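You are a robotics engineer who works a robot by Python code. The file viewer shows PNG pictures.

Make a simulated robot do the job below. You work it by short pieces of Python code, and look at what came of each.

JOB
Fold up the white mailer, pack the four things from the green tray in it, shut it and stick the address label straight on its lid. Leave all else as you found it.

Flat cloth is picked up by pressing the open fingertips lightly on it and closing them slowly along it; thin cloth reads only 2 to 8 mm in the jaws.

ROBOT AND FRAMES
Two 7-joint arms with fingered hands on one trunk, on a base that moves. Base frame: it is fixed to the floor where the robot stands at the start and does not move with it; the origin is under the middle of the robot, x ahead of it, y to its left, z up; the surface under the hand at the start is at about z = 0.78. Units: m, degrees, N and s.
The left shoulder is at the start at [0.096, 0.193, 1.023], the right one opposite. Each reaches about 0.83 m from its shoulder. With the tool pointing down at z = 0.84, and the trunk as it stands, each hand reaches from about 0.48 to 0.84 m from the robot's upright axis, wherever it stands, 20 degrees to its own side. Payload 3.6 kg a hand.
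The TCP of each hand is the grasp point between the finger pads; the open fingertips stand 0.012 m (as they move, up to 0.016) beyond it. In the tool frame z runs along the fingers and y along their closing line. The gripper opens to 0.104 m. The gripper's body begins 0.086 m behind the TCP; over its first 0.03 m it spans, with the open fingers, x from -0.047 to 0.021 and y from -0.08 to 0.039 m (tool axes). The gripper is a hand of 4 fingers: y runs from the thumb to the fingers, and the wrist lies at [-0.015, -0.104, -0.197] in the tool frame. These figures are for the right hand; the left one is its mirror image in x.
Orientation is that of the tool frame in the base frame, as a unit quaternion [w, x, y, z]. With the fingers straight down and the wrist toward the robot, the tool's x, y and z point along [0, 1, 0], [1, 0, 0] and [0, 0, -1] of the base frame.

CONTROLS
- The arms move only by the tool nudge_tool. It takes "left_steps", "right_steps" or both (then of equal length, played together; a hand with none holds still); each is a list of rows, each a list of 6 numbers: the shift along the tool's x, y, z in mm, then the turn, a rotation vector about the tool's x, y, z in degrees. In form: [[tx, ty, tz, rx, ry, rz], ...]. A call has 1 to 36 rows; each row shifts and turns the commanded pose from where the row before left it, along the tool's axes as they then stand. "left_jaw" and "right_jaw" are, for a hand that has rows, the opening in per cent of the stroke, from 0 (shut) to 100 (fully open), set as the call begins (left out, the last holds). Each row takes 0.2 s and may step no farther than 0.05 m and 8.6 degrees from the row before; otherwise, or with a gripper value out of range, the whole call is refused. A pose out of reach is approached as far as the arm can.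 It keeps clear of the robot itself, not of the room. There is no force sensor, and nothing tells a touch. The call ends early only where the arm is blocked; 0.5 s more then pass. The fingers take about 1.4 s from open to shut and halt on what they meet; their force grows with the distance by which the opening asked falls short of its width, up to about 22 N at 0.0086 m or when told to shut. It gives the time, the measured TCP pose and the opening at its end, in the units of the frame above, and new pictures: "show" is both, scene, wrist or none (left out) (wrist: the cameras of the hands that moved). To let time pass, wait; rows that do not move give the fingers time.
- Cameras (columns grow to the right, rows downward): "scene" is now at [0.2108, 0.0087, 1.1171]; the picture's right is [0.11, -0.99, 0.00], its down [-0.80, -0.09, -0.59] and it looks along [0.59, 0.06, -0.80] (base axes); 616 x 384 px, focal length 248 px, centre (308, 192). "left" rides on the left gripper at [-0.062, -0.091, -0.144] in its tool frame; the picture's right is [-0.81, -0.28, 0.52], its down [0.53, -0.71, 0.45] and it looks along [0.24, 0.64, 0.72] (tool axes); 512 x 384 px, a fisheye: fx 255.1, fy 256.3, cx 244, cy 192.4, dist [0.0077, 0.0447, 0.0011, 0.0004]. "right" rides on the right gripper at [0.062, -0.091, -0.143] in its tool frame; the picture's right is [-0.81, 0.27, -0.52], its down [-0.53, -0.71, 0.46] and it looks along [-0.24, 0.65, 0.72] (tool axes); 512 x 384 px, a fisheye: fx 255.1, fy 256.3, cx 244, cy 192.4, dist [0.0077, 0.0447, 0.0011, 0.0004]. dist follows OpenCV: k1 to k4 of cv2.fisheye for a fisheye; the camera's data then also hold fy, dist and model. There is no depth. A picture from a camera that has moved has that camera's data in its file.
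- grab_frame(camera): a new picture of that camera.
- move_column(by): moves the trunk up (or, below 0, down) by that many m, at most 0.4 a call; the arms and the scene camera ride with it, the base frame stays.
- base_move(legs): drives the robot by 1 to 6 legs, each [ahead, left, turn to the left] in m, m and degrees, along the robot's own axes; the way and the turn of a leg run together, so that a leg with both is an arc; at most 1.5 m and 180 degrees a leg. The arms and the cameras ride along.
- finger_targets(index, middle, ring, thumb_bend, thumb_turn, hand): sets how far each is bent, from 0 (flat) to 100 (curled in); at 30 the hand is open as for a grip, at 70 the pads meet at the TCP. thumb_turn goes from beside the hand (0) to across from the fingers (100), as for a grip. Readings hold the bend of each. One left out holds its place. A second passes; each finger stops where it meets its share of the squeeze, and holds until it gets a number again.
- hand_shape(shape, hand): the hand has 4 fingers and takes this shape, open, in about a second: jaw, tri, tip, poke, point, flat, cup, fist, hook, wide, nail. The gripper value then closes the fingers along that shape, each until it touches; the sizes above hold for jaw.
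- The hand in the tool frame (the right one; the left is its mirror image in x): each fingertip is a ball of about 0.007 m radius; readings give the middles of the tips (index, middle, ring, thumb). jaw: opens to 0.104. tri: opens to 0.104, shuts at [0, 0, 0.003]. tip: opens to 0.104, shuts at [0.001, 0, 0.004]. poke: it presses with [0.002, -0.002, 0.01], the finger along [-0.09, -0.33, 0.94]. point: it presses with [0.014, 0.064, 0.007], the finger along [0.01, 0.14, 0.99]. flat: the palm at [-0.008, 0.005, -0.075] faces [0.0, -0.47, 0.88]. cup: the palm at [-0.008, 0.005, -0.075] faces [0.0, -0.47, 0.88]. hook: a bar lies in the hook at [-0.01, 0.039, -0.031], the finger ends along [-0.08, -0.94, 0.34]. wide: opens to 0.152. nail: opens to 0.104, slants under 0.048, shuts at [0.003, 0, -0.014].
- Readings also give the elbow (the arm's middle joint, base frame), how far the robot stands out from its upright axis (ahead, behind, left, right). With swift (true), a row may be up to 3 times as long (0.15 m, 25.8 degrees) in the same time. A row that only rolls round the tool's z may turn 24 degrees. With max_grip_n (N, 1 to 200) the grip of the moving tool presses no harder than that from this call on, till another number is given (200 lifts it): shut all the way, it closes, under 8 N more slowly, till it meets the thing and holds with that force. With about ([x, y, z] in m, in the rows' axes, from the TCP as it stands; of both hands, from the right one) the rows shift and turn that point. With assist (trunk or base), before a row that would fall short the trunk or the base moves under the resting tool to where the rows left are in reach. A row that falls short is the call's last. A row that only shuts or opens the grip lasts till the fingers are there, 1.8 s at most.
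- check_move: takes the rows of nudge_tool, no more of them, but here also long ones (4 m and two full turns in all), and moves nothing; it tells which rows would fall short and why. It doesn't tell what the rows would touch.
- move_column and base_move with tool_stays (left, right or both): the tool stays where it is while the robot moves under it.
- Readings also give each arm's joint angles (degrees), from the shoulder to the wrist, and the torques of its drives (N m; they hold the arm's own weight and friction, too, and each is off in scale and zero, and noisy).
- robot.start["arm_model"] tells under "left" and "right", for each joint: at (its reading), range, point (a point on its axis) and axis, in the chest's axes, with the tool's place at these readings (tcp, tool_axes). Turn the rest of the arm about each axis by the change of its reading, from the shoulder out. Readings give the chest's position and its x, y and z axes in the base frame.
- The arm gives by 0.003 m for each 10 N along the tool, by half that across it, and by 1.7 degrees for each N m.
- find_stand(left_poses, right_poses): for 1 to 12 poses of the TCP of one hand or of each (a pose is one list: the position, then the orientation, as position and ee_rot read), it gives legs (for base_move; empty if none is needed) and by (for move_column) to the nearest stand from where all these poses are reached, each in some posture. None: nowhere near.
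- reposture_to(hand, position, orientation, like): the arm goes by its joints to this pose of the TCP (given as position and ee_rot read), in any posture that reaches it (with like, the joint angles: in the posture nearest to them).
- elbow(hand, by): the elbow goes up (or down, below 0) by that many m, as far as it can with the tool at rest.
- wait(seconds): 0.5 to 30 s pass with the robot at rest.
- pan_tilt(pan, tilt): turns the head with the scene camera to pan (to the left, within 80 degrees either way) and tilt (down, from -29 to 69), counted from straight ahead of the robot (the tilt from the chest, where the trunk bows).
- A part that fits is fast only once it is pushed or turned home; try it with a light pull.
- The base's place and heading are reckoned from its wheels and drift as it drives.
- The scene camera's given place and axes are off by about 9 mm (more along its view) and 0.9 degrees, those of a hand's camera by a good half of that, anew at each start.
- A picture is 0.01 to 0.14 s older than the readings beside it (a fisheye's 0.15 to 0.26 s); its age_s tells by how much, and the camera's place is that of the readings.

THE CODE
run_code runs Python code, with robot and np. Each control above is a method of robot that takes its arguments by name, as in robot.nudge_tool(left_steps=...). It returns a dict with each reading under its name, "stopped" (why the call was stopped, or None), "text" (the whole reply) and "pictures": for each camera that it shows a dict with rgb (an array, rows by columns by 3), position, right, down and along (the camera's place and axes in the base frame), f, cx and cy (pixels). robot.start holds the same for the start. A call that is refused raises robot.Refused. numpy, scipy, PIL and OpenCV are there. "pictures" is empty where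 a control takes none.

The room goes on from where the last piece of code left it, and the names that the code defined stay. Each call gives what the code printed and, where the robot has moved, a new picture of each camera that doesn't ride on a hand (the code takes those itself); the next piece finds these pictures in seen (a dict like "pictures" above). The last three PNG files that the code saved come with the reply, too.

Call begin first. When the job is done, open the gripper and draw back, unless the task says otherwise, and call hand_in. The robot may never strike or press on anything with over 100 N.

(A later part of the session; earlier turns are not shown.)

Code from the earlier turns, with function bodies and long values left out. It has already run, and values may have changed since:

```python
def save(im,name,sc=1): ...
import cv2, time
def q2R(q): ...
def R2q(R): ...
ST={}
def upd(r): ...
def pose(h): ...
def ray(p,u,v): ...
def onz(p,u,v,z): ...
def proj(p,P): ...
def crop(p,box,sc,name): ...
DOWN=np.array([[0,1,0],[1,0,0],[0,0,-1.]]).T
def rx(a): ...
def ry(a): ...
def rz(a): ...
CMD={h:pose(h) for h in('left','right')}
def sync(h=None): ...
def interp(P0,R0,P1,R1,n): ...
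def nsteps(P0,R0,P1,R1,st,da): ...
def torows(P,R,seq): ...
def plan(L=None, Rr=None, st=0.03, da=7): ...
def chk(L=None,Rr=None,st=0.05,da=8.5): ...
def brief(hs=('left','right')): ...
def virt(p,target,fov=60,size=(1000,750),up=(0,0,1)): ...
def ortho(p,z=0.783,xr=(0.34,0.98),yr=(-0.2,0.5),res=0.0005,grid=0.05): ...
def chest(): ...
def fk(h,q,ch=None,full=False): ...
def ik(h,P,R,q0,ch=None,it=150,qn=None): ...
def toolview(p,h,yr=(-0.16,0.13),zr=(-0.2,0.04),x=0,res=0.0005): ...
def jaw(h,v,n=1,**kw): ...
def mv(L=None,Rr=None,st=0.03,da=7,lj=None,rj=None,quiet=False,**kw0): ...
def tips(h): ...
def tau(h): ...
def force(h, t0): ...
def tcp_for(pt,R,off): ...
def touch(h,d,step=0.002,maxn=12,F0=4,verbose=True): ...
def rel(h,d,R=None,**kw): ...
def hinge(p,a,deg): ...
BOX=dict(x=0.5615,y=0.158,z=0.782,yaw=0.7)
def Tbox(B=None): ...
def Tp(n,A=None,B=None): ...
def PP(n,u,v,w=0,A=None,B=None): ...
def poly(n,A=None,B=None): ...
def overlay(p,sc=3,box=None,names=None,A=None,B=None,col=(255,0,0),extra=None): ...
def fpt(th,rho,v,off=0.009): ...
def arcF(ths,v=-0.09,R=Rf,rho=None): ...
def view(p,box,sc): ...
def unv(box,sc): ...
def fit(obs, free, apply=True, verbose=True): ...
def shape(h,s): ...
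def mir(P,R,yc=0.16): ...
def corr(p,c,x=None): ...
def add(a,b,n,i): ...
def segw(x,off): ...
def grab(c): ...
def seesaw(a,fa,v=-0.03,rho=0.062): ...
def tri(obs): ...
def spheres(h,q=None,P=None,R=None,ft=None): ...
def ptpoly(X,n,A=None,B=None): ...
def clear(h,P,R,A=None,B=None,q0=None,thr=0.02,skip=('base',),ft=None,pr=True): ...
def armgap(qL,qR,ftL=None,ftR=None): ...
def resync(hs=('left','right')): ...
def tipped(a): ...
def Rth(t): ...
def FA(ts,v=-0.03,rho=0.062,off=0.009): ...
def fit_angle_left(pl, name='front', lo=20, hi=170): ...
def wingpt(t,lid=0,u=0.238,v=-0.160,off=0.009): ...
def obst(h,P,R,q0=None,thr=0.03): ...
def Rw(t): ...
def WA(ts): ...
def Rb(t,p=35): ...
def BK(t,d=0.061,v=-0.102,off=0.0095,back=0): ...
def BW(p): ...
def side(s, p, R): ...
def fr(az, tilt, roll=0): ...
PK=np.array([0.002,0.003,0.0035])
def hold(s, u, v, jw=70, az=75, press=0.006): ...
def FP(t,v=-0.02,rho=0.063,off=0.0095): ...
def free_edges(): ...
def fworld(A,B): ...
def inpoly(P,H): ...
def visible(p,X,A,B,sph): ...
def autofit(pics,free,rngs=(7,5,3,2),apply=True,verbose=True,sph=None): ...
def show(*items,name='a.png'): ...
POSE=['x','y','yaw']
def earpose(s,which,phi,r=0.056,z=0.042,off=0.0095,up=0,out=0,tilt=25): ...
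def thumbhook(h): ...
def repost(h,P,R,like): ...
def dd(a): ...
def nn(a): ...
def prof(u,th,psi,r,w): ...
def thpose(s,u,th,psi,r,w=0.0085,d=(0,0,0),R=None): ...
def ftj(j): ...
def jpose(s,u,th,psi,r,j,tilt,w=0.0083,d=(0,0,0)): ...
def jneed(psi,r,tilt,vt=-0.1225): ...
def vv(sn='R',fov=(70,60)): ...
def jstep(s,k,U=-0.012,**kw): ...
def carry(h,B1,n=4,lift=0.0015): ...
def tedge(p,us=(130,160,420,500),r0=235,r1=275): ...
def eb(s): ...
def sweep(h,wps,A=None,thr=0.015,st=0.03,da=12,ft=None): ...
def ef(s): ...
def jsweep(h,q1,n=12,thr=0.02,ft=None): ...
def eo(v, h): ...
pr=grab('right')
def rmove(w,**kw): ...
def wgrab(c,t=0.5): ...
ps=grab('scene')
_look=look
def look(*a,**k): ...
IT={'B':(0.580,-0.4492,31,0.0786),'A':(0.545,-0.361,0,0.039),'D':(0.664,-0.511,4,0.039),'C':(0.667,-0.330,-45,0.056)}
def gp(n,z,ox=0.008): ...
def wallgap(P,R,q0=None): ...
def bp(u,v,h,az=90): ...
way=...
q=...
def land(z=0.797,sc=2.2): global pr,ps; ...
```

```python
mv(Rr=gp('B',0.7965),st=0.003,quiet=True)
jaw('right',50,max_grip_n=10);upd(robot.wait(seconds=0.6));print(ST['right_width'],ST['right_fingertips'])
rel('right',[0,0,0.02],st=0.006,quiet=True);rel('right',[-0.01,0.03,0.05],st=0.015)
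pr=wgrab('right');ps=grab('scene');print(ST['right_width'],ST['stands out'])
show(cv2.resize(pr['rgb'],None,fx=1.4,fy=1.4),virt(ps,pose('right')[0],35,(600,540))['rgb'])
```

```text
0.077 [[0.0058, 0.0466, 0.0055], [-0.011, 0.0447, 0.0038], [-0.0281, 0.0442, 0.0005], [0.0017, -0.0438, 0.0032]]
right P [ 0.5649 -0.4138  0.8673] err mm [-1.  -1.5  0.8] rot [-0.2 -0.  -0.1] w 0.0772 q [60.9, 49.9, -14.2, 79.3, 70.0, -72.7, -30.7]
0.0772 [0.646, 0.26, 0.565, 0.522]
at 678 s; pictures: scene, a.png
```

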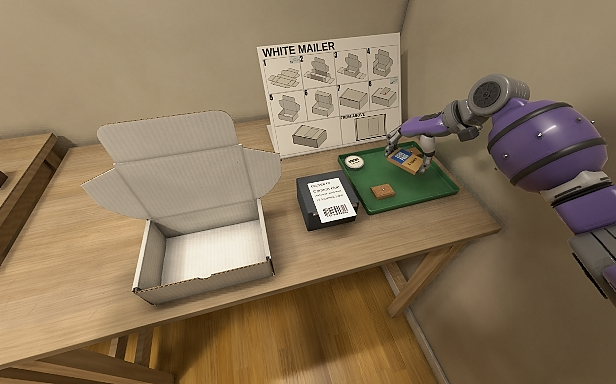

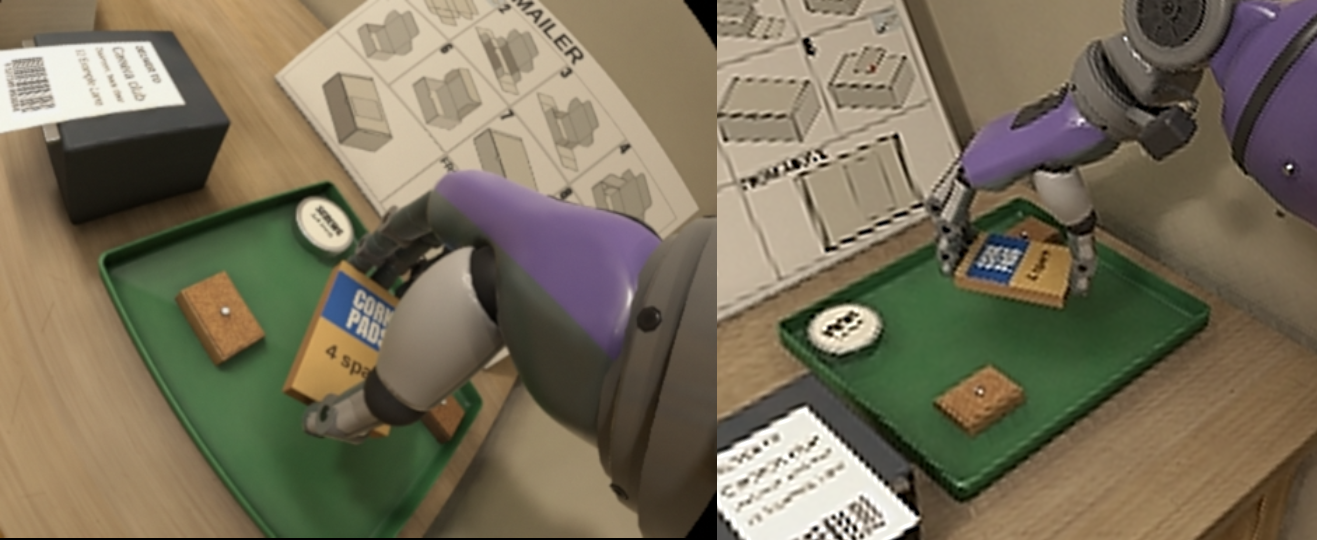

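```python
CARRY=[(np.array([0.53,-0.33,0.92]),rz(35)@DOWN),(np.array([0.46,-0.18,0.93]),rz(60)@DOWN)]
w=CARRY+[bp(-0.015,0.0,0.14),bp(0.005,0.025,0.10)]
o,ob=sweep('right',w)
rmove(w,st=0.025)
look(POSE+['lid','front'],'right');print(ST['right_width'])
```

```text
sweep {} {} (222, 'index', 'index') [ 79.   4. -51.  84.  63. -82. -31.]
right P [0.4763 0.0949 0.88  ] err mm [-0.1  1.1 -1.5] rot [-0.2  0.2 -0.1] w 0.0767 q [79.7, 3.8, -51.4, 83.5, 63.2, -81.2, -30.9]
right extent y -0.297
{'x': 0.4709, 'y': 0.0687, 'yaw': -0.8, 'lid': -3.6, 'front': 87.6} n 321 med 0.49 inl 0.83 {'lid': 0, 'front': 104}
0.0767
at 685 s; pictures: scene, a.png
```

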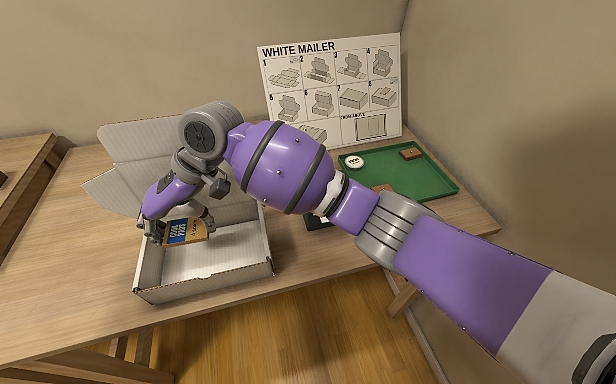

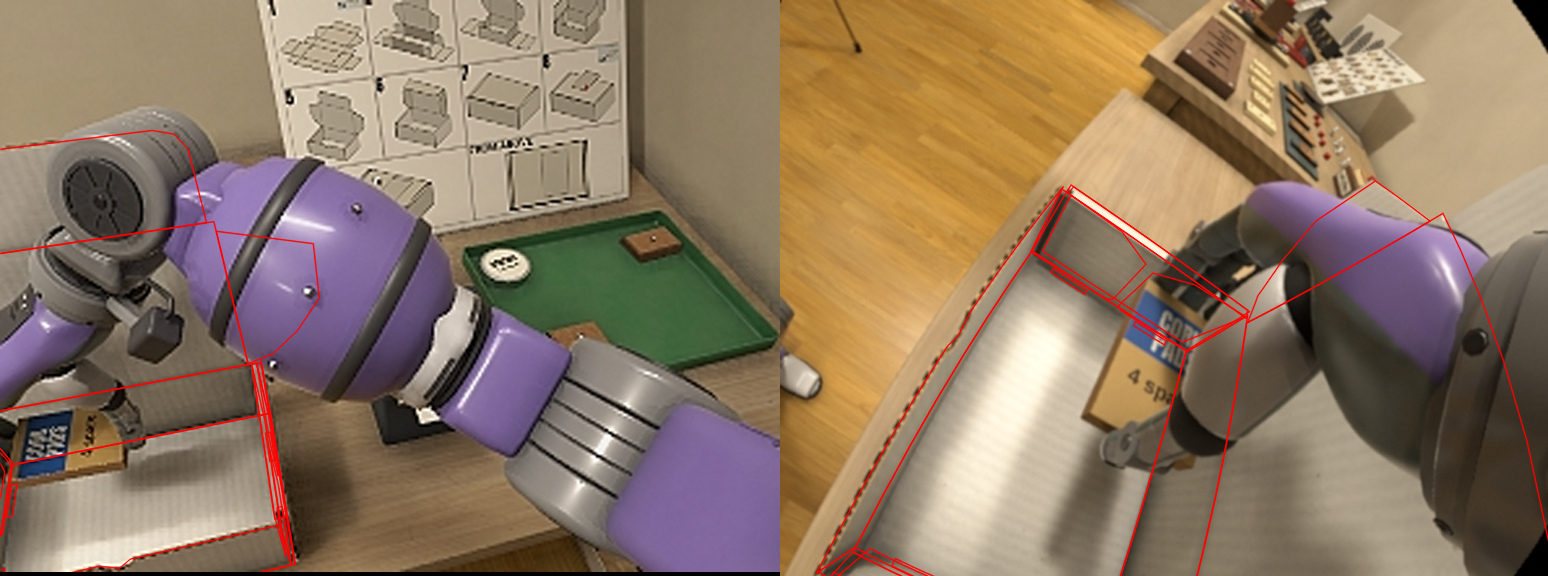

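```python
P,R=bp(0.005,0.027,0.0145);print(obst('right',P,R));clear('right',P,R,ft=ftj(88))
rmove([bp(0.005,0.027,0.03)],st=0.015);rmove([(P,R)],st=0.004)
jaw('right',86);upd(robot.wait(seconds=0.5));print(ST['right_width'])
rmove([bp(0.003,0.025,0.04),bp(-0.01,0.01,0.12)],st=0.02)
SC=(60,90,360,320)
look(POSE+['lid'],'right')
```

```text
{'index-table': 2, 'middle-table': 3, 'ring-table': 8, 'thumb-table': 4}
right ik 0.0002 [ 73.   4. -54.  77.  60. -72. -39.] {'wrist-lid': 13, 'wrist-tuck': 14, 'wrist-wingR': 19}
right P [0.4759 0.0954 0.811 ] err mm [-0.4 -0.3 -0.5] rot [-0.1  0.2  0.3] w 0.0773 q [74.4, 3.6, -53.6, 77.7, 60.8, -74.1, -37.4]
right extent y -0.297
right P [0.4752 0.0961 0.794 ] err mm [-1.1  0.4 -2. ] rot [-0.1  0.2  0.3] w 0.0762 q [73.3, 3.4, -54.0, 75.9, 60.4, -72.3, -39.2]
right extent y -0.296
0.0886
right P [0.4606 0.0787 0.9011] err mm [-0.4 -0.2 -0.4] rot [0.  0.2 0.2] w 0.0885 q [79.1, 6.7, -49.7, 91.3, 64.0, -84.8, -27.1]
right extent y -0.31
{'x': 0.4708, 'y': 0.069, 'yaw': -0.8, 'lid': -3.6} n 326 med 0.52 inl 0.74 {'lid': 0}
at 692 s; pictures: scene, a.png
```

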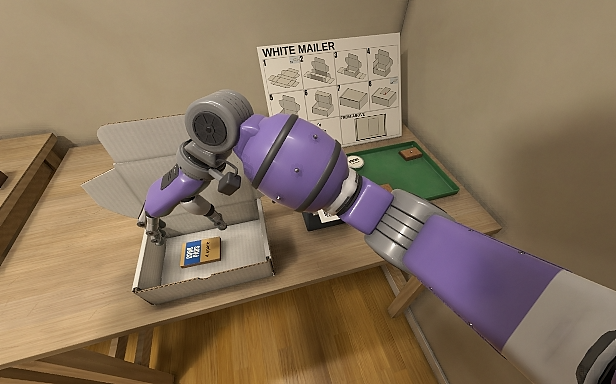

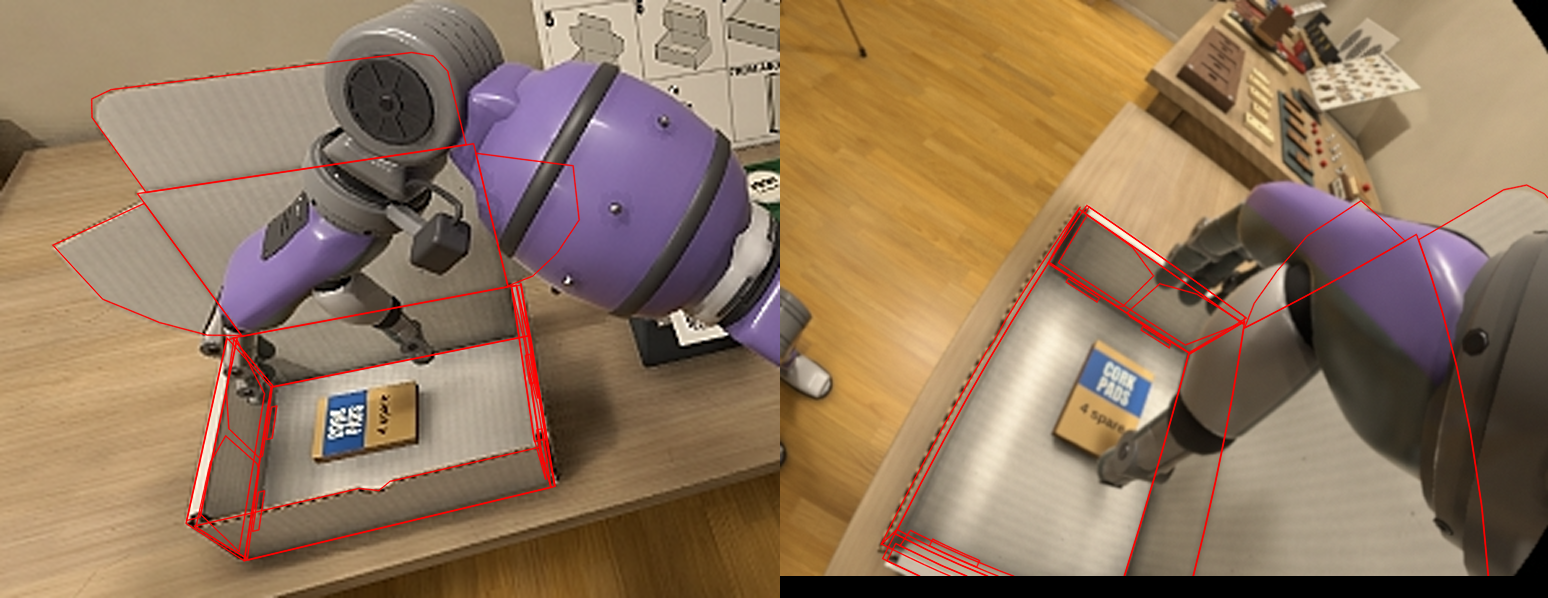

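```python
def boxview(p,z=0.797,res=0.0004,ext=(0.095,0.135)):
    us=np.arange(ext[0],-ext[0],-res);vs=np.arange(ext[1],-ext[1],-res);Uu,Vv=np.meshgrid(us,vs,indexing='ij')
    X=np.stack([Uu,Vv,np.full_like(Uu,z-BOX['z']),np.ones_like(Uu)],-1)@Tbox().T
    uv=proj(p,X[...,:3]).astype('float32');im=cv2.remap(p['rgb'].astype('uint8'),uv[...,0],uv[...,1],cv2.INTER_CUBIC).copy()
    for u in np.arange(-0.075,0.076,0.025):
        for v in np.arange(-0.1,0.101,0.025): cv2.drawMarker(im,(int(round((ext[1]-v)/res)),int(round((ext[0]-u)/res))),(255,0,0),cv2.MARKER_CROSS,9 if abs(u)+abs(v)<1e-6 else 4,1)
    return im
shape('right','poke')
def pk(u,v,h,az=70):
    P,R=bp(u,v,h,az);return (P-R@np.array([PK[0],PK[1],0]),R)
w=[pk(0.010,-0.032,0.10),pk(0.013,-0.030,0.014),pk(0.013,-0.008,0.014),pk(0.010,-0.018,0.04),pk(-0.033,0.038,0.04),pk(-0.033,0.038,0.014),pk(0.003,0.038,0.014),pk(-0.005,0.038,0.03),pk(-0.02,0.0,0.13)]
o,ob=sweep('right',w,thr=0.01,st=0.01)
if all(v>3 for v in o.values()):
    rmove(w[:2],st=0.015);rmove(w[2:3],st=0.005);rmove(w[3:6],st=0.012);rmove(w[6:7],st=0.005);rmove(w[7:],st=0.02)
    look(POSE+['lid']);show(boxview(ps),boxview(pr))
```

```text
sweep {'palm-lid': 8} {'index-table': 4} (223, 'index', 'palm') [ 74.   9. -48. 105.  50. -87.  -3.]
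right P [0.4858 0.0362 0.7987] err mm [1.6 0.9 3.2] rot [-0.1  0.2  0.1] w 0.0 q [66.8, 13.2, -50.1, 90.7, 49.6, -70.7, -18.4]
right extent y -0.349
right P [0.4843 0.0586 0.7947] err mm [-0.2  1.3 -0.8] rot [-0.1  0.2  0.1] w 0.0 q [67.4, 9.9, -51.4, 88.4, 47.6, -70.1, -17.1]
right extent y -0.331
right P [0.4389 0.1047 0.7967] err mm [-0.3  0.8  1.2] rot [0.  0.1 0.1] w 0.0 q [64.7, 5.9, -55.7, 93.6, 40.1, -71.8, -8.7]
right extent y -0.301
right P [0.4747 0.1043 0.7953] err mm [-0.4  0.9 -0.2] rot [0.  0.1 0.1] w 0.0 q [68.2, 4.0, -54.0, 85.2, 43.5, -69.6, -13.6]
right extent y -0.297
right P [0.4508 0.0657 0.9124] err mm [-0.8 -0.   0.9] rot [-0.  -0.1  0.1] w 0.0 q [73.9, 8.8, -47.9, 104.6, 49.5, -87.2, -3.8]
right extent y -0.319
{'x': 0.4717, 'y': 0.0693, 'yaw': -0.5, 'lid': -3.5} n 332 med 0.49 inl 0.76 {'lid': 0}
at 707 s; pictures: scene, a.png
```

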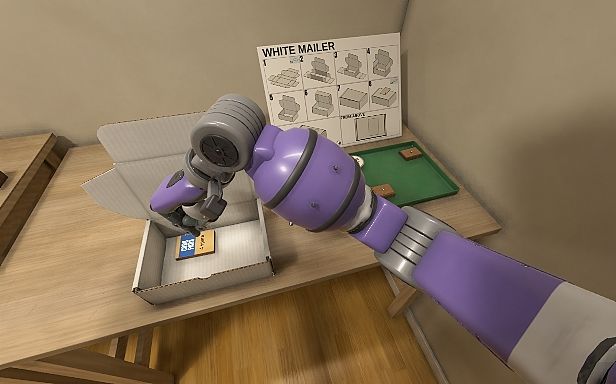

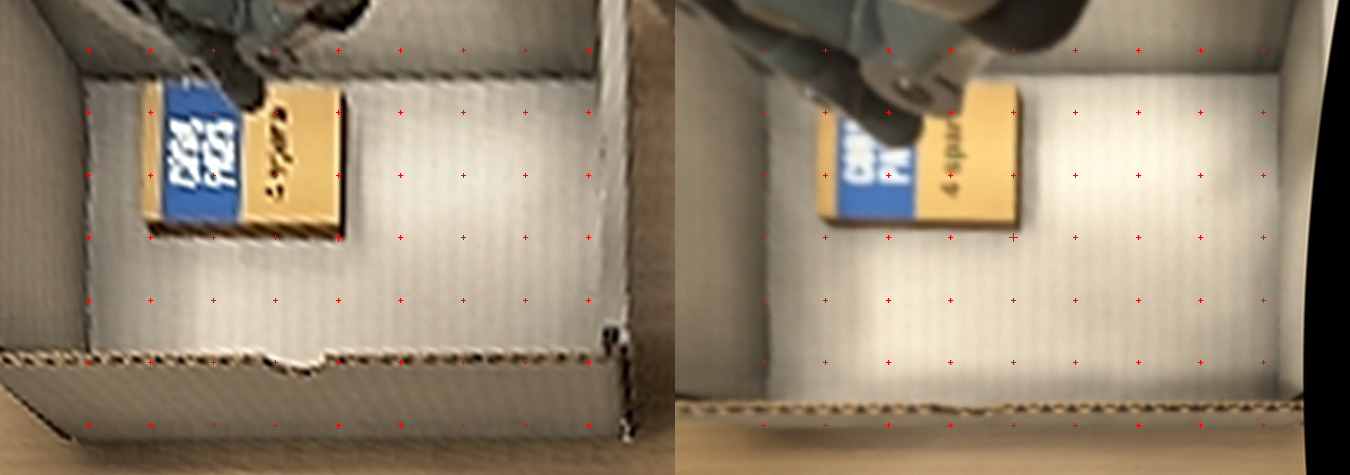

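```python
rmove([(np.array([0.45,-0.16,0.94]),rz(45)@DOWN)],st=0.03)
shape('right','jaw');jaw('right',63,max_grip_n=10)
w=[(np.array([0.56,-0.30,0.93]),rz(-10)@DOWN),gp('C',0.88,-0.008),gp('C',0.83,-0.008)]
sweep('right',w)
rmove(w,st=0.03);land(z=0.799)
```

```text
right P [ 0.4489 -0.1641  0.9399] err mm [-1.1 -4.1 -0.1] rot [ 0.2 -0.3  0.2] w 0.0 q [61.6, 42.5, -25.8, 126.5, 60.3, -87.4, 6.5]
right extent y -0.505
sweep {} {} (401, 'upper', 'upper') [ 76.  24. -31.  67.   7. -84.  60.]
right P [ 0.6577 -0.3367  0.8315] err mm [-3.6 -1.   1.5] rot [ 0.1 -0.1  0. ] w 0.0653 q [74.7, 23.4, -29.6, 68.8, 5.8, -84.5, 59.3]
right extent y -0.411
at 716 s; pictures: scene, a.png
```

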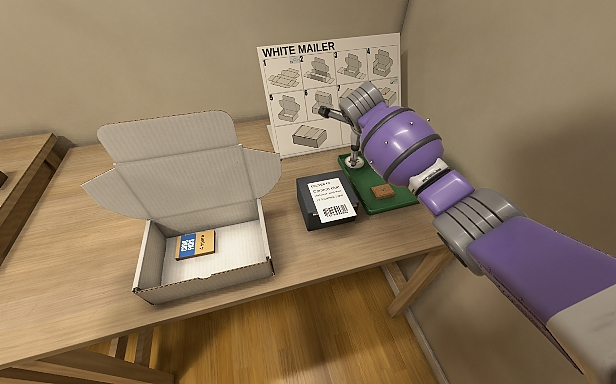

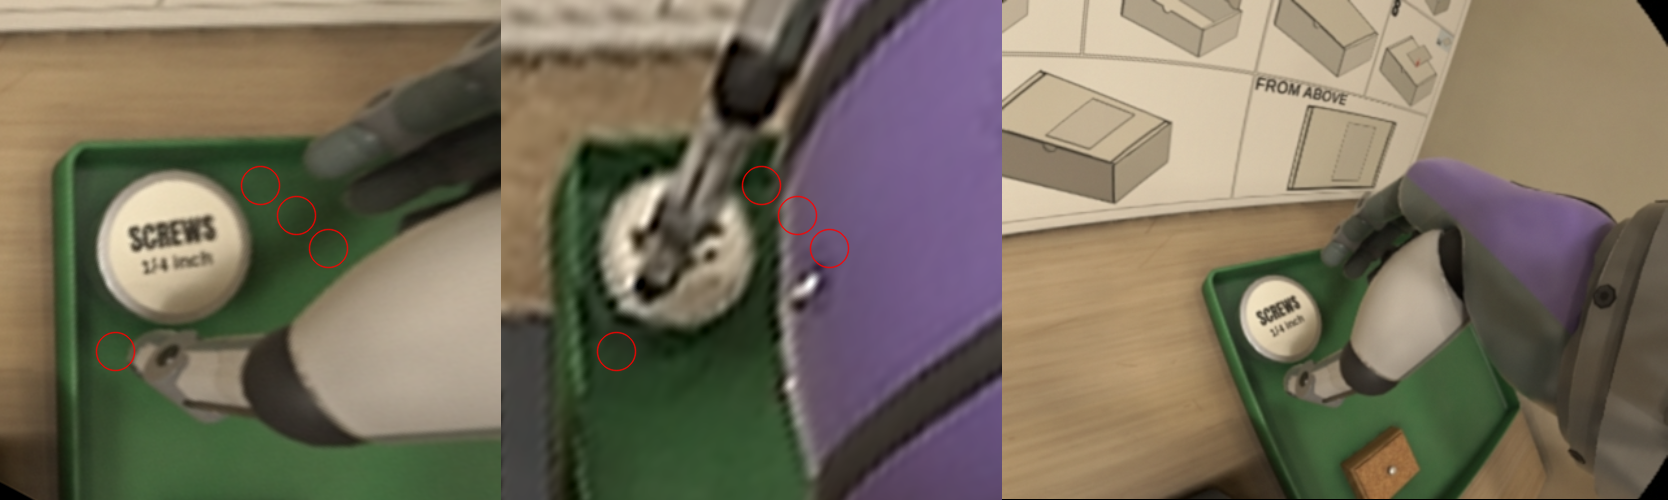

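```python
P,R=gp('C',0.812,-0.008);P=P+[-0.001,0.0035,0]
rmove([(P,R)],st=0.006);t0=tau('right')
P=P.copy();P[2]=0.7975
rmove([(P,R)],st=0.003);print(force('right',t0).round(1))
if pose('right')[0][2]<0.8005:
    jaw('right',30,max_grip_n=10);upd(robot.wait(seconds=0.6));print(ST['right_width'],ST['right_fingertips'])
    rel('right',[-0.003,-0.003,0.02],st=0.006,quiet=True);rel('right',[-0.01,-0.01,0.03],st=0.012)
pr=wgrab('right');ps=grab('scene');print(ST['right_width'])
show(cv2.resize(pr['rgb'],None,fx=1.4,fy=1.4),virt(pr,pose('right')[0],55,(600,540))['rgb'])
```

```text
right P [ 0.6594 -0.3322  0.8138] err mm [-0.9 -0.   1.8] rot [ 0.3 -0.1  0. ] w 0.0653 q [73.9, 22.3, -30.1, 66.3, 4.8, -81.8, 60.2]
right extent y -0.405
right P [ 0.6607 -0.3335  0.7981] err mm [ 0.4 -1.3  0.6] rot [ 0.3 -0.1  0. ] w 0.0653 q [73.5, 21.6, -30.3, 63.6, 4.1, -79.2, 60.8]
right extent y -0.405
[-0.2 -0.   0.4]
0.0465 [[0.0063, 0.0332, 0.0038], [-0.0117, 0.0283, 0.0045], [-0.0268, 0.0242, 0.0002], [0.0003, -0.0317, 0.0037]]
right P [ 0.6465 -0.345   0.8486] err mm [-0.8  0.2  1.1] rot [ 0.3 -0.2  0. ] w 0.0465 q [73.7, 26.4, -29.1, 74.1, 7.8, -87.6, 58.9]
0.0465
at 723 s; pictures: scene, a.png
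```

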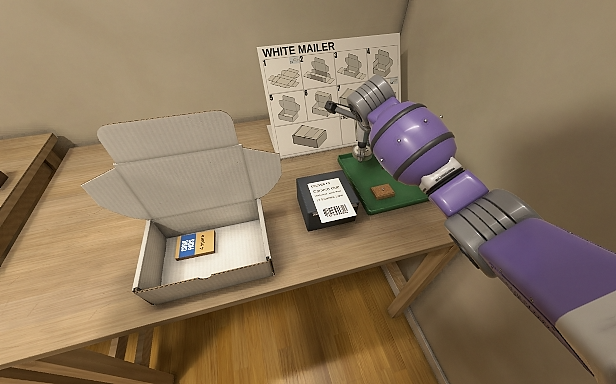

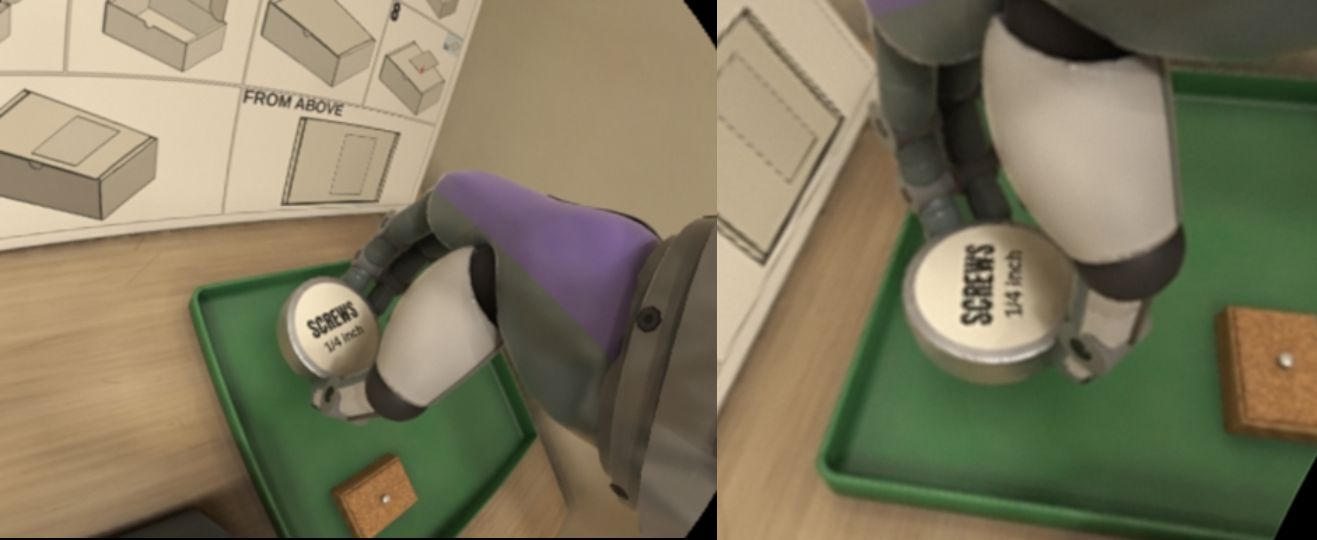

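```python
w=[(np.array([0.58,-0.33,0.915]),rz(-20)@DOWN),(np.array([0.46,-0.16,0.93]),rz(10)@DOWN),bp(-0.015,-0.048,0.13,20),bp(-0.004,-0.049,0.10,20)]
sweep('right',w);clear('right',*bp(-0.004,-0.049,0.016,20),ft=ftj(63))
pr0=pr
rmove(w,st=0.02)
look(POSE+['lid']);print(ST['right_width'])
show(pr0['rgb'],pr['rgb'],boxview(pr,z=pose('right')[0][2]+0.002,res=0.0005))
```

```text
sweep {} {} (254, 'index', 'cam') [ 68.  11. -54. 114.  17. -97.  43.]
right ik 0.0000 [ 60.  13. -57. 107.  10. -84.  42.] {'ring-back': 19, 'thumb-front': 17}
right P [0.4658 0.0206 0.8818] err mm [-1.5  0.3  0.3] rot [-0.  -0.   0.2] w 0.0302 q [70.8, 13.0, -56.7, 114.1, 19.4, -96.6, 45.9]
right extent y -0.342
{'x': 0.4713, 'y': 0.0693, 'yaw': -0.7, 'lid': -3.5} n 315 med 0.47 inl 0.84 {'lid': 0}
0.0302
at 731 s; pictures: scene, a.png
```

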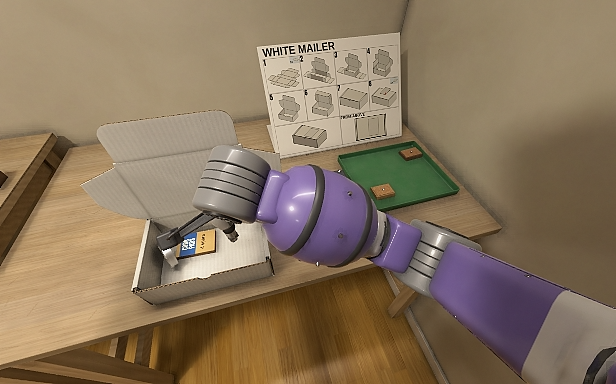

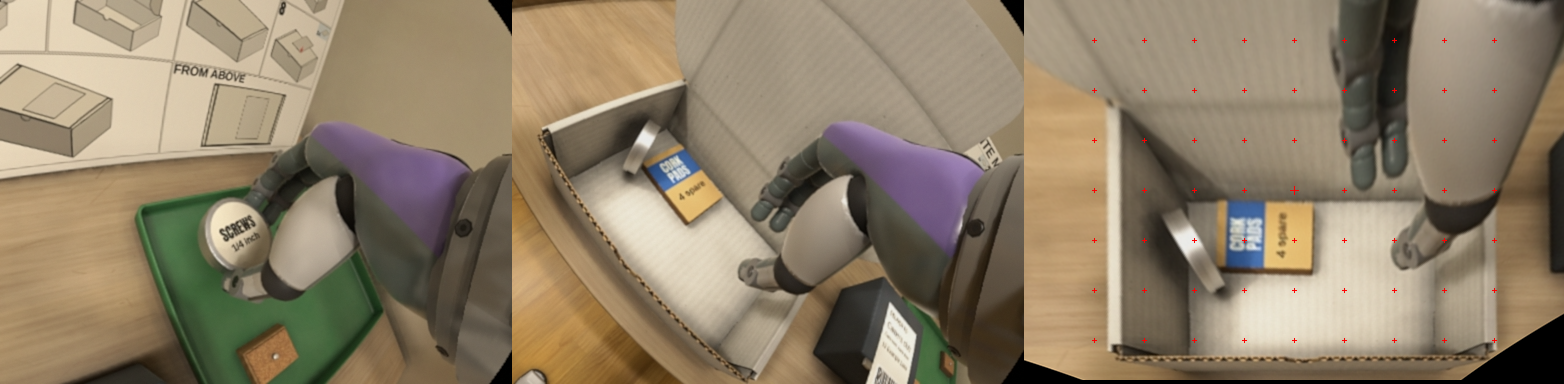

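```python
upd(robot.wait(seconds=2.0));ps=grab('scene');pr=grab('right');pl=grab('left')
c=BW([0.01,0.06,0.02])
show(virt(pr,c,45,(650,550))['rgb'],virt(ps,c,25,(550,550))['rgb'],virt(pl,c,40,(500,550))['rgb'])
```

```text
at 733 s; pictures: scene, a.png
```

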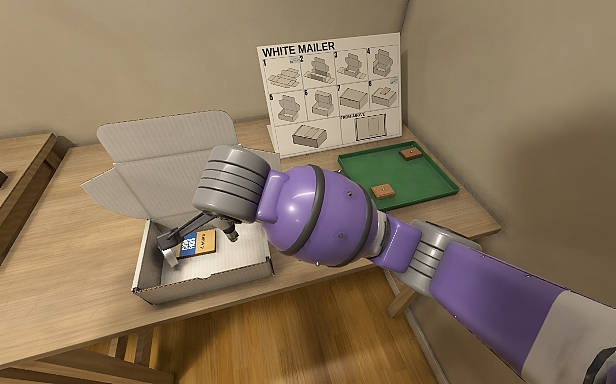

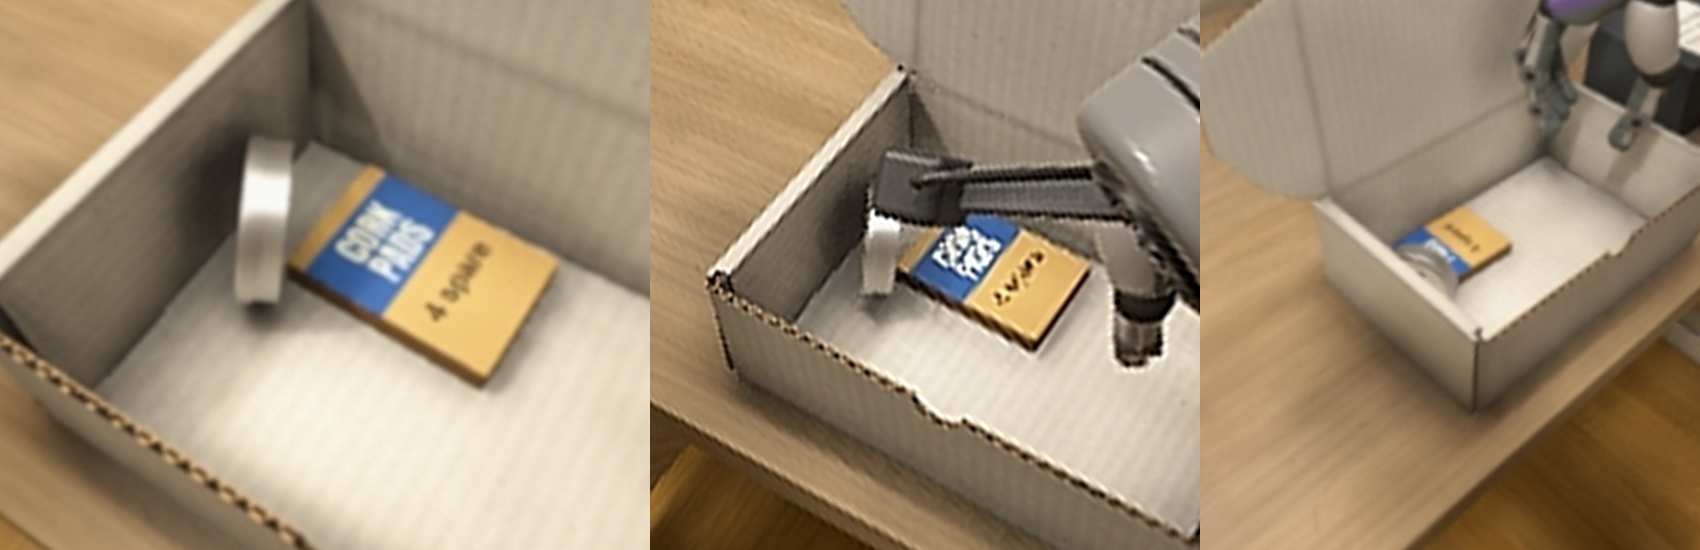

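```python
prA,psA=pr,ps
rmove([bp(-0.015,-0.04,0.13,90)],st=0.03,rj=60);prB=wgrab('right')
rmove([(np.array([0.44,-0.14,0.94]),rz(50)@DOWN)],st=0.03)
w=[(BW([-0.02,0.13,0.15]),rz(-55)@DOWN),(BW([-0.01,0.085,0.105]),rz(-55)@DOWN)]
o,ob=sweep('left',w);r=chk(L=w)
if not o and 'every row' in r['text']: mv(L=w,lj=40)
look(POSE+['lid'])
TIN=dict(u=0.003,v=0.085,az=35,lean=0,r=0.028,t=0.016)
def tinpts(T):
    a=np.radians(T['az']);e1=np.array([np.cos(a),np.sin(a),0]);n=np.array([np.sin(a),-np.cos(a),0]);l=np.radians(T['lean'])
    e2=np.array([0,0,1])*np.cos(l)+n*np.sin(l);n=n*np.cos(l)-np.array([0,0,1])*np.sin(l)
    c=np.array([T['u'],T['v'],0.00125+T['r']*np.cos(l)+T['t']/2*abs(np.sin(l))]);t=np.linspace(0,2*np.pi,40)
    return [np.array([BW(c+s*T['t']/2*n+T['r']*(np.cos(x)*e1+np.sin(x)*e2)) for x in t]) for s in(1,-1)]
def tinshow(pics,T):
    ims=[]
    for p in pics:
        c=BW([T['u'],T['v'],0.028]);d=np.linalg.norm(c-p['position']);V=virt(p,c,np.degrees(2*np.arctan(0.06/d)),(400,400));im=V['rgb'].copy()
        for C,col in zip(tinpts(T),((255,0,0),(0,0,255))): cv2.polylines(im,[np.round(proj(V,C)*8).astype('int32')],True,col,1,cv2.LINE_AA,3)
        ims.append(im)
    show(*ims)
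tinshow([prA,prB,pl,ps],TIN)
```

```text
right P [0.4556 0.0304 0.9118] err mm [-0.3  0.9  0.3] rot [ 0.1 -0.2  0.1] w 0.0612 q [82.6, 18.1, -53.7, 99.0, 73.0, -81.0, -24.9]
right extent y -0.373
right P [ 0.4405 -0.1396  0.9406] err mm [0.5 0.4 0.6] rot [ 0.2 -0.2  0.2] w 0.0612 q [70.1, 47.3, -37.9, 126.9, 64.8, -80.3, 9.1]
right extent y -0.52
sweep {} {} (211, 'index', 'index') [ 86.  67. -68. 116.  83. -52. -11.]
every row is in reach
left fingertips at the last pose, as now bent (base frame): [[0.469, 0.133, 0.882], [0.484, 0.142, 0.882], [0.498, 0.152, 0.885], [0.449, 0.174, 0.883]]
left P [0.4614 0.1545 0.8872] err mm [-0.9  0.1  0.7] rot [0.1 0.  0. ] w 0.0402 q [87.6, 67.5, -69.4, 115.5, 83.0, -51.4, -11.2]
{'x': 0.4713, 'y': 0.0685, 'yaw': -0.4, 'lid': -3.6} n 398 med 0.52 inl 0.75 {'lid': 0}
at 741 s; pictures: scene, a.png
```

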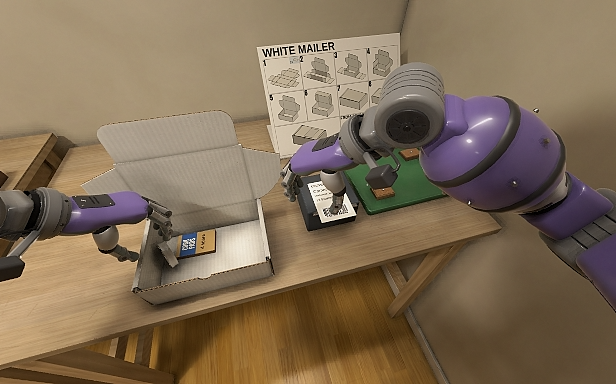

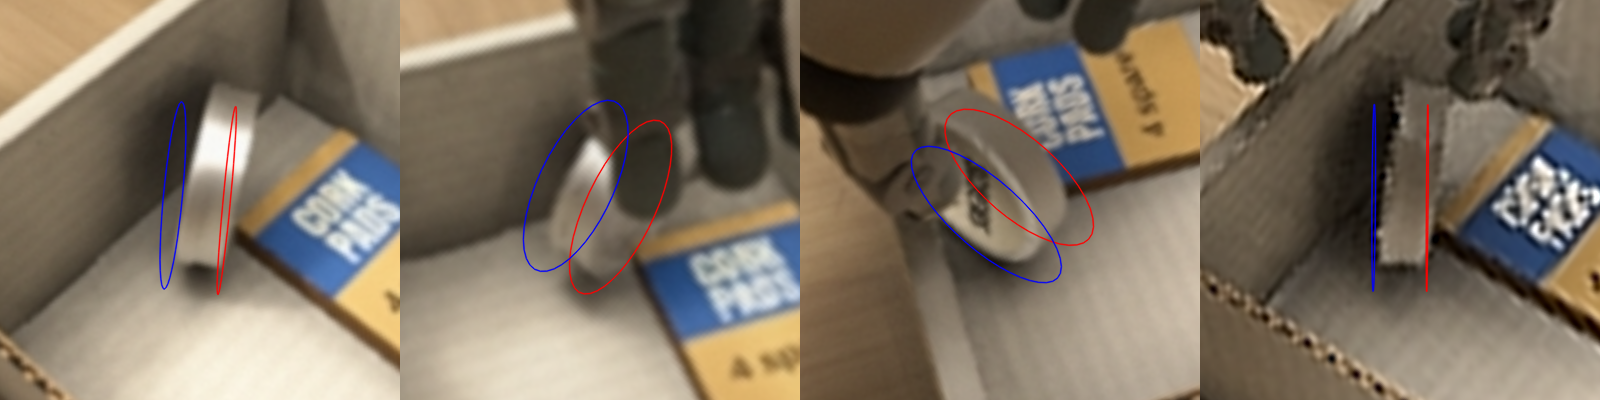

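```python
TIN.update(u=0.011,v=0.0845,az=28,r=0.0275,t=0.016)
tinshow([prA,prB,pl,ps],TIN)
for az,tl,du in[(-62,0,0),(-62,15,0),(-62,15,-0.008),(-62,25,-0.008)]:
    R=rz(az)@ry(tl)@DOWN;P=BW([TIN['u']+du*np.cos(.49),TIN['v']+du*np.sin(.49),0.048])
    clear('left',P,R,ft=ftj(25)*[-1,1,1],thr=0.012)
```

```text
left ik 0.0000 [ 84.  61. -72. 104.  88. -48. -28.] {'palm-lid': 12, 'thumb-sideL': -8, 'thumb-topL': -2, 'thumb-inL': -3, 'thumb-fearL': -1, 'thumb-bearL': 0}
left ik 0.0000 [ 90.  54. -75. 101.  79. -65. -17.] {'palm-lid': 2, 'ring-back': 9, 'ring-lid': 9, 'thumb-fearL': 1, 'thumb-bearL': 0, 'thumb-sideL': -2, 'thumb-topL': -8, 'thumb-inL': -7}
left ik 0.0000 [ 90.  54. -75. 103.  78. -64. -16.] {'palm-lid': 9, 'thumb-fearL': 3, 'thumb-sideL': 1, 'thumb-topL': -7, 'thumb-inL': -7, 'thumb-bearL': 7}
left ik 0.0000 [ 94.  48. -78. 100.  75. -75. -12.] {'palm-lid': 3, 'thumb-fearL': 3, 'thumb-sideL': 7, 'thumb-topL': 0, 'thumb-inL': 0, 'thumb-bearL': 7}
at 741 s; pictures: a.png
```

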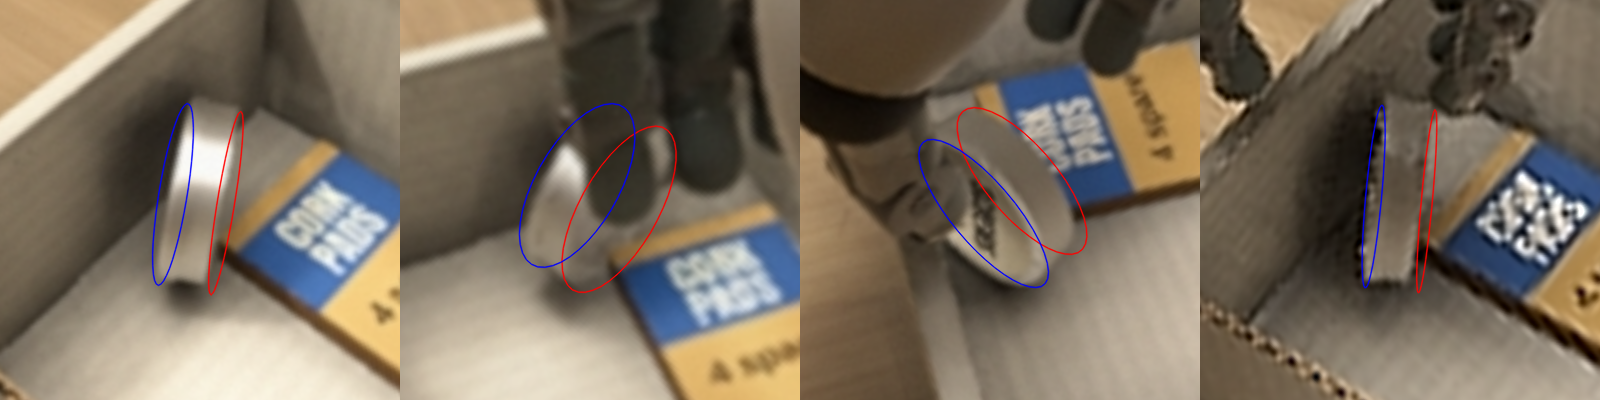

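```python
TIN.update(u=0.012,v=0.0855,t=0.015)
PKL=PK*[-1,1,1]
def rollpath(T,a0=-22,a1=35,pre=0.0015,az=0):
    e=-np.array([np.cos(np.radians(T['az'])),np.sin(np.radians(T['az'])),0]);C=np.array([T['u'],T['v'],0.00125+T['r']]);Rr_=T['r']+0.007
    R=Tbox()[:3,:3]@rz(az)@DOWN
    f=lambda a,g:(BW(C+e*Rr_*np.radians(a-a0)+(Rr_+g)*(e*np.sin(np.radians(a))+np.array([0,0,np.cos(np.radians(a))])))-R@PKL,R)
    p0=f(a0,0.008)
    return [(p0[0]+[0,0,0.035],R),p0],[f(a,-pre) for a in np.linspace(a0,a1,8)],[f(a1,0.006),(f(a1,0.006)[0]+[0,0,0.04],R)]
rel('left',[0,0,0.02],quiet=True);shape('left','poke')
w0,w1,w2=rollpath(TIN)
o,ob=sweep('left',w0+w1+w2,thr=0.012,st=0.01);r=chk(L=w0+w1+w2)
if all(v>1 for v in o.values()) and 'every row' in r['text']:
    mv(L=w0[0],quiet=True);mv(L=w0[1],st=0.008)
    look(POSE+['lid']);print(tips('left')[0]-BW([TIN['u'],TIN['v'],0.0288]));tinshow([pl,pr,ps],TIN)
```

```text
sweep {'index-topL': 7, 'index-inL': 7, 'middle-lid': 11, 'middle-wingL': 11, 'ring-wingL': 11, 'index-bearL': 11} {} (179, 'cam', 'index') [ 82.  60. -70. 138.  34. -84.  74.]
every row is in reach
left fingertips at the last pose, as now bent (base frame): [[0.434, 0.128, 0.882], [0.426, 0.139, 0.931], [0.423, 0.155, 0.937], [0.431, 0.12, 0.926]]
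left P [0.4938 0.1635 0.8517] err mm [-1.3  0.2 -1.5] rot [-0.2  0.   0.1] w 0.0003 q [80.6, 59.2, -69.0, 121.2, 35.3, -70.8, 64.2]
{'x': 0.4728, 'y': 0.0679, 'yaw': -0.3, 'lid': -4.0} n 340 med 0.49 inl 0.78 {'lid': 0}
[0.0098 0.0078 0.0386]
at 747 s; pictures: scene, a.png
```

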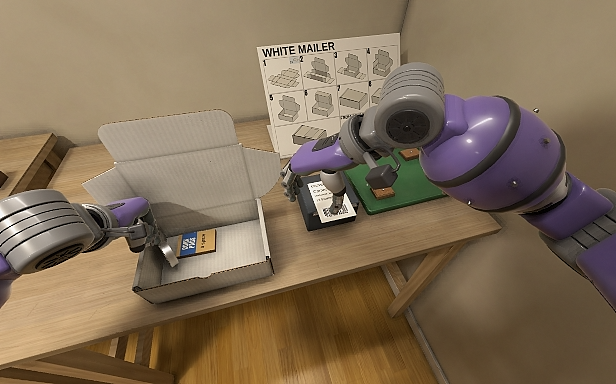

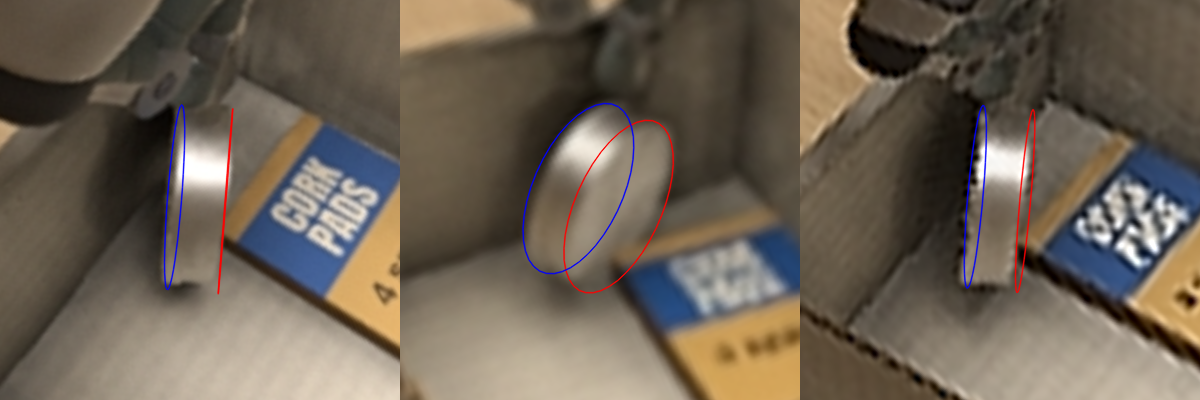

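```python
w0,w1,w2=rollpath(TIN)
mv(L=w1[0],st=0.003);mv(L=w1[1:],st=0.004);mv(L=w2,st=0.006,quiet=True)
T2=dict(TIN,u=TIN['u']-0.034*np.cos(.489),v=TIN['v']-0.034*np.sin(.489))
look(POSE+['lid']);tinshow([pl,pr,ps],T2)
```

```text
left P [0.4936 0.1635 0.8459] err mm [0.4 2.4 1.6] rot [-0.2 -0.2 -0. ] w 0.0003 q [79.7, 59.0, -69.2, 120.9, 34.1, -70.2, 64.7]
left P [0.4345 0.1316 0.8402] err mm [-0.6  1.  -0.6] rot [-0.2  0.  -0.1] w 0.0003 q [76.7, 58.8, -72.3, 132.9, 27.0, -78.4, 74.0]
{'x': 0.473, 'y': 0.0682, 'yaw': -0.3, 'lid': -3.8} n 374 med 0.41 inl 0.78 {'lid': 0}
at 755 s; pictures: scene, a.png
```

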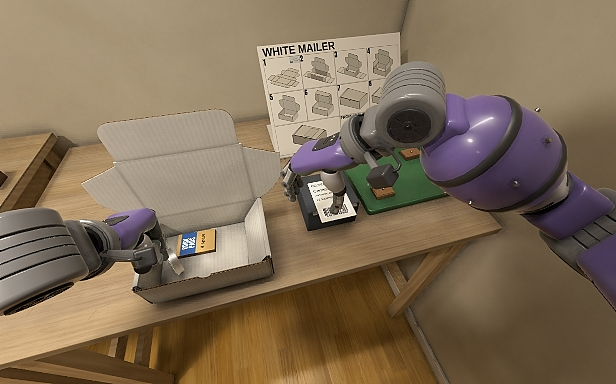

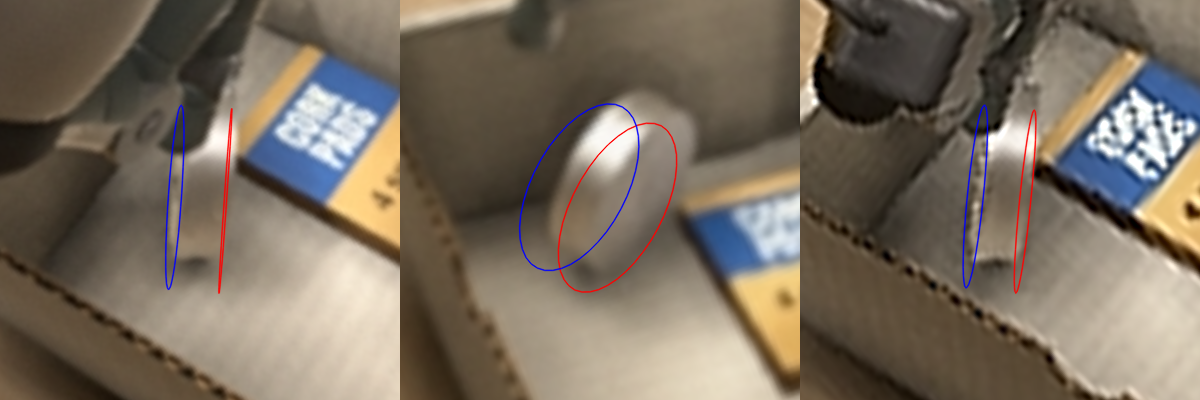

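```python
TIN.update(u=-0.0105,v=0.0735,az=28)
def tgrip(h,tl=10,du=-0.008,dn=0.0):
    a=np.radians(TIN['az']);R=Tbox()[:3,:3]@rz(TIN['az']-90)@ry(tl)@DOWN
    return (BW([TIN['u']+du*np.cos(a)+dn*np.sin(a),TIN['v']+du*np.sin(a)-dn*np.cos(a),h]),R)
w=[(CMD['left'][0]+[0,0,0.02],None),tgrip(0.105)]
mv(L=w,quiet=True);shape('left','jaw');jaw('left',26,max_grip_n=6)
clear('left',*tgrip(0.045),thr=0.012);clear('left',*tgrip(0.045,dn=0.002),thr=0.012)
look(POSE+['lid']);tinshow([pl,pr,ps],TIN)
```

```text
left ik 0.0001 [ 85.  57. -72. 109.  77. -60. -15.] {'thumb-fearL': 4, 'thumb-sideL': 9, 'thumb-topL': 3, 'thumb-inL': 2}
left ik 0.0001 [ 85.  57. -72. 109.  77. -60. -15.] {'thumb-fearL': 6, 'thumb-sideL': 11, 'thumb-topL': 4, 'thumb-inL': 4}
{'x': 0.4726, 'y': 0.068, 'yaw': -0.6, 'lid': -3.7} n 371 med 0.52 inl 0.77 {'lid': 0}
at 761 s; pictures: scene, a.png
```

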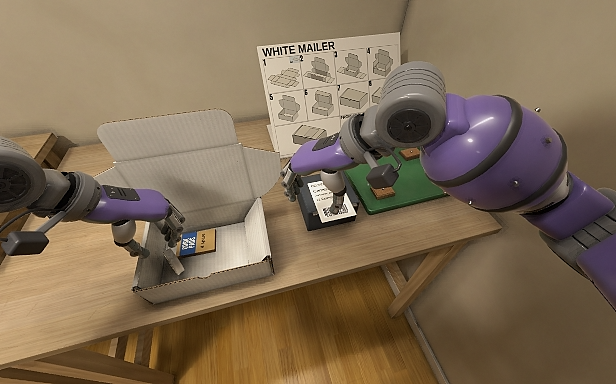

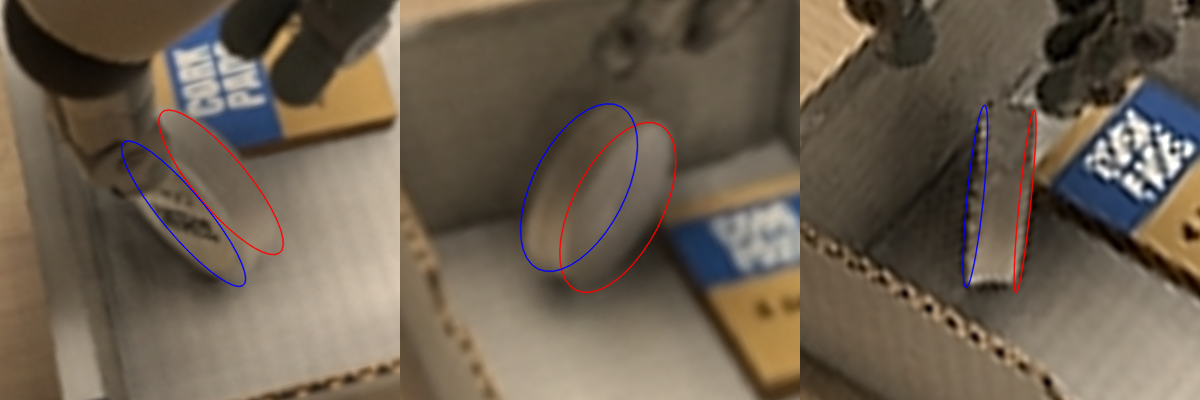

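```python
g=tgrip(0.043,tl=6,du=-0.006,dn=0.0015);clear('left',*g,thr=0.012)
mv(L=tgrip(0.075,tl=6,du=-0.006,dn=0.0015),st=0.01,quiet=True);mv(L=g,st=0.005)
jaw('left',0,max_grip_n=6);upd(robot.wait(seconds=0.8));print(ST['left_width'],ST['left_fingertips'])
if 0.009<ST['left_width']<0.02:
    rel('left',[0,0,0.005],st=0.003,quiet=True)
    R=Tbox()[:3,:3]@rz(-90)@ry(3)@DOWN
    mv(L=[(BW([-0.028,0.058,0.048]),Tbox()[:3,:3]@rz(-75)@ry(5)@DOWN),(BW([-0.033,0.054,0.048]),R)],st=0.005,da=3,quiet=True)
    mv(L=(BW([-0.033,0.054,0.043]),R),st=0.002)
    TIN.update(u=-0.027,v=0.055,az=0)
look(POSE+['lid']);print(ST['left_width']);tinshow([pl,pr,ps],TIN)
```

```text
left ik 0.0000 [ 83.  59. -71. 109.  79. -55. -18.] {'thumb-fearL': 3, 'thumb-topL': 4, 'thumb-inL': 1, 'thumb-sideL': 8}
left P [0.4583 0.1385 0.8238] err mm [ 0.1  1.  -0.7] rot [ 0.3 -0.1  0.2] w 0.028 q [83.0, 59.2, -71.5, 109.3, 78.2, -54.5, -17.4]
0.0093 [[-0.0048, 0.0134, 0.0039], [0.0111, 0.0096, 0.0039], [0.0281, 0.0067, 0.0008], [-0.0009, -0.0132, 0.0029]]
left P [0.4381 0.1238 0.8231] err mm [-2.   1.5 -1.4] rot [0.4 0.1 0. ] w 0.0102 q [82.9, 55.4, -69.7, 103.2, 95.5, -62.9, -52.7]
{'x': 0.472, 'y': 0.0683, 'yaw': -0.4, 'lid': -3.9} n 372 med 0.56 inl 0.77 {'lid': 0}
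0.0102
at 771 s; pictures: scene, a.png
```

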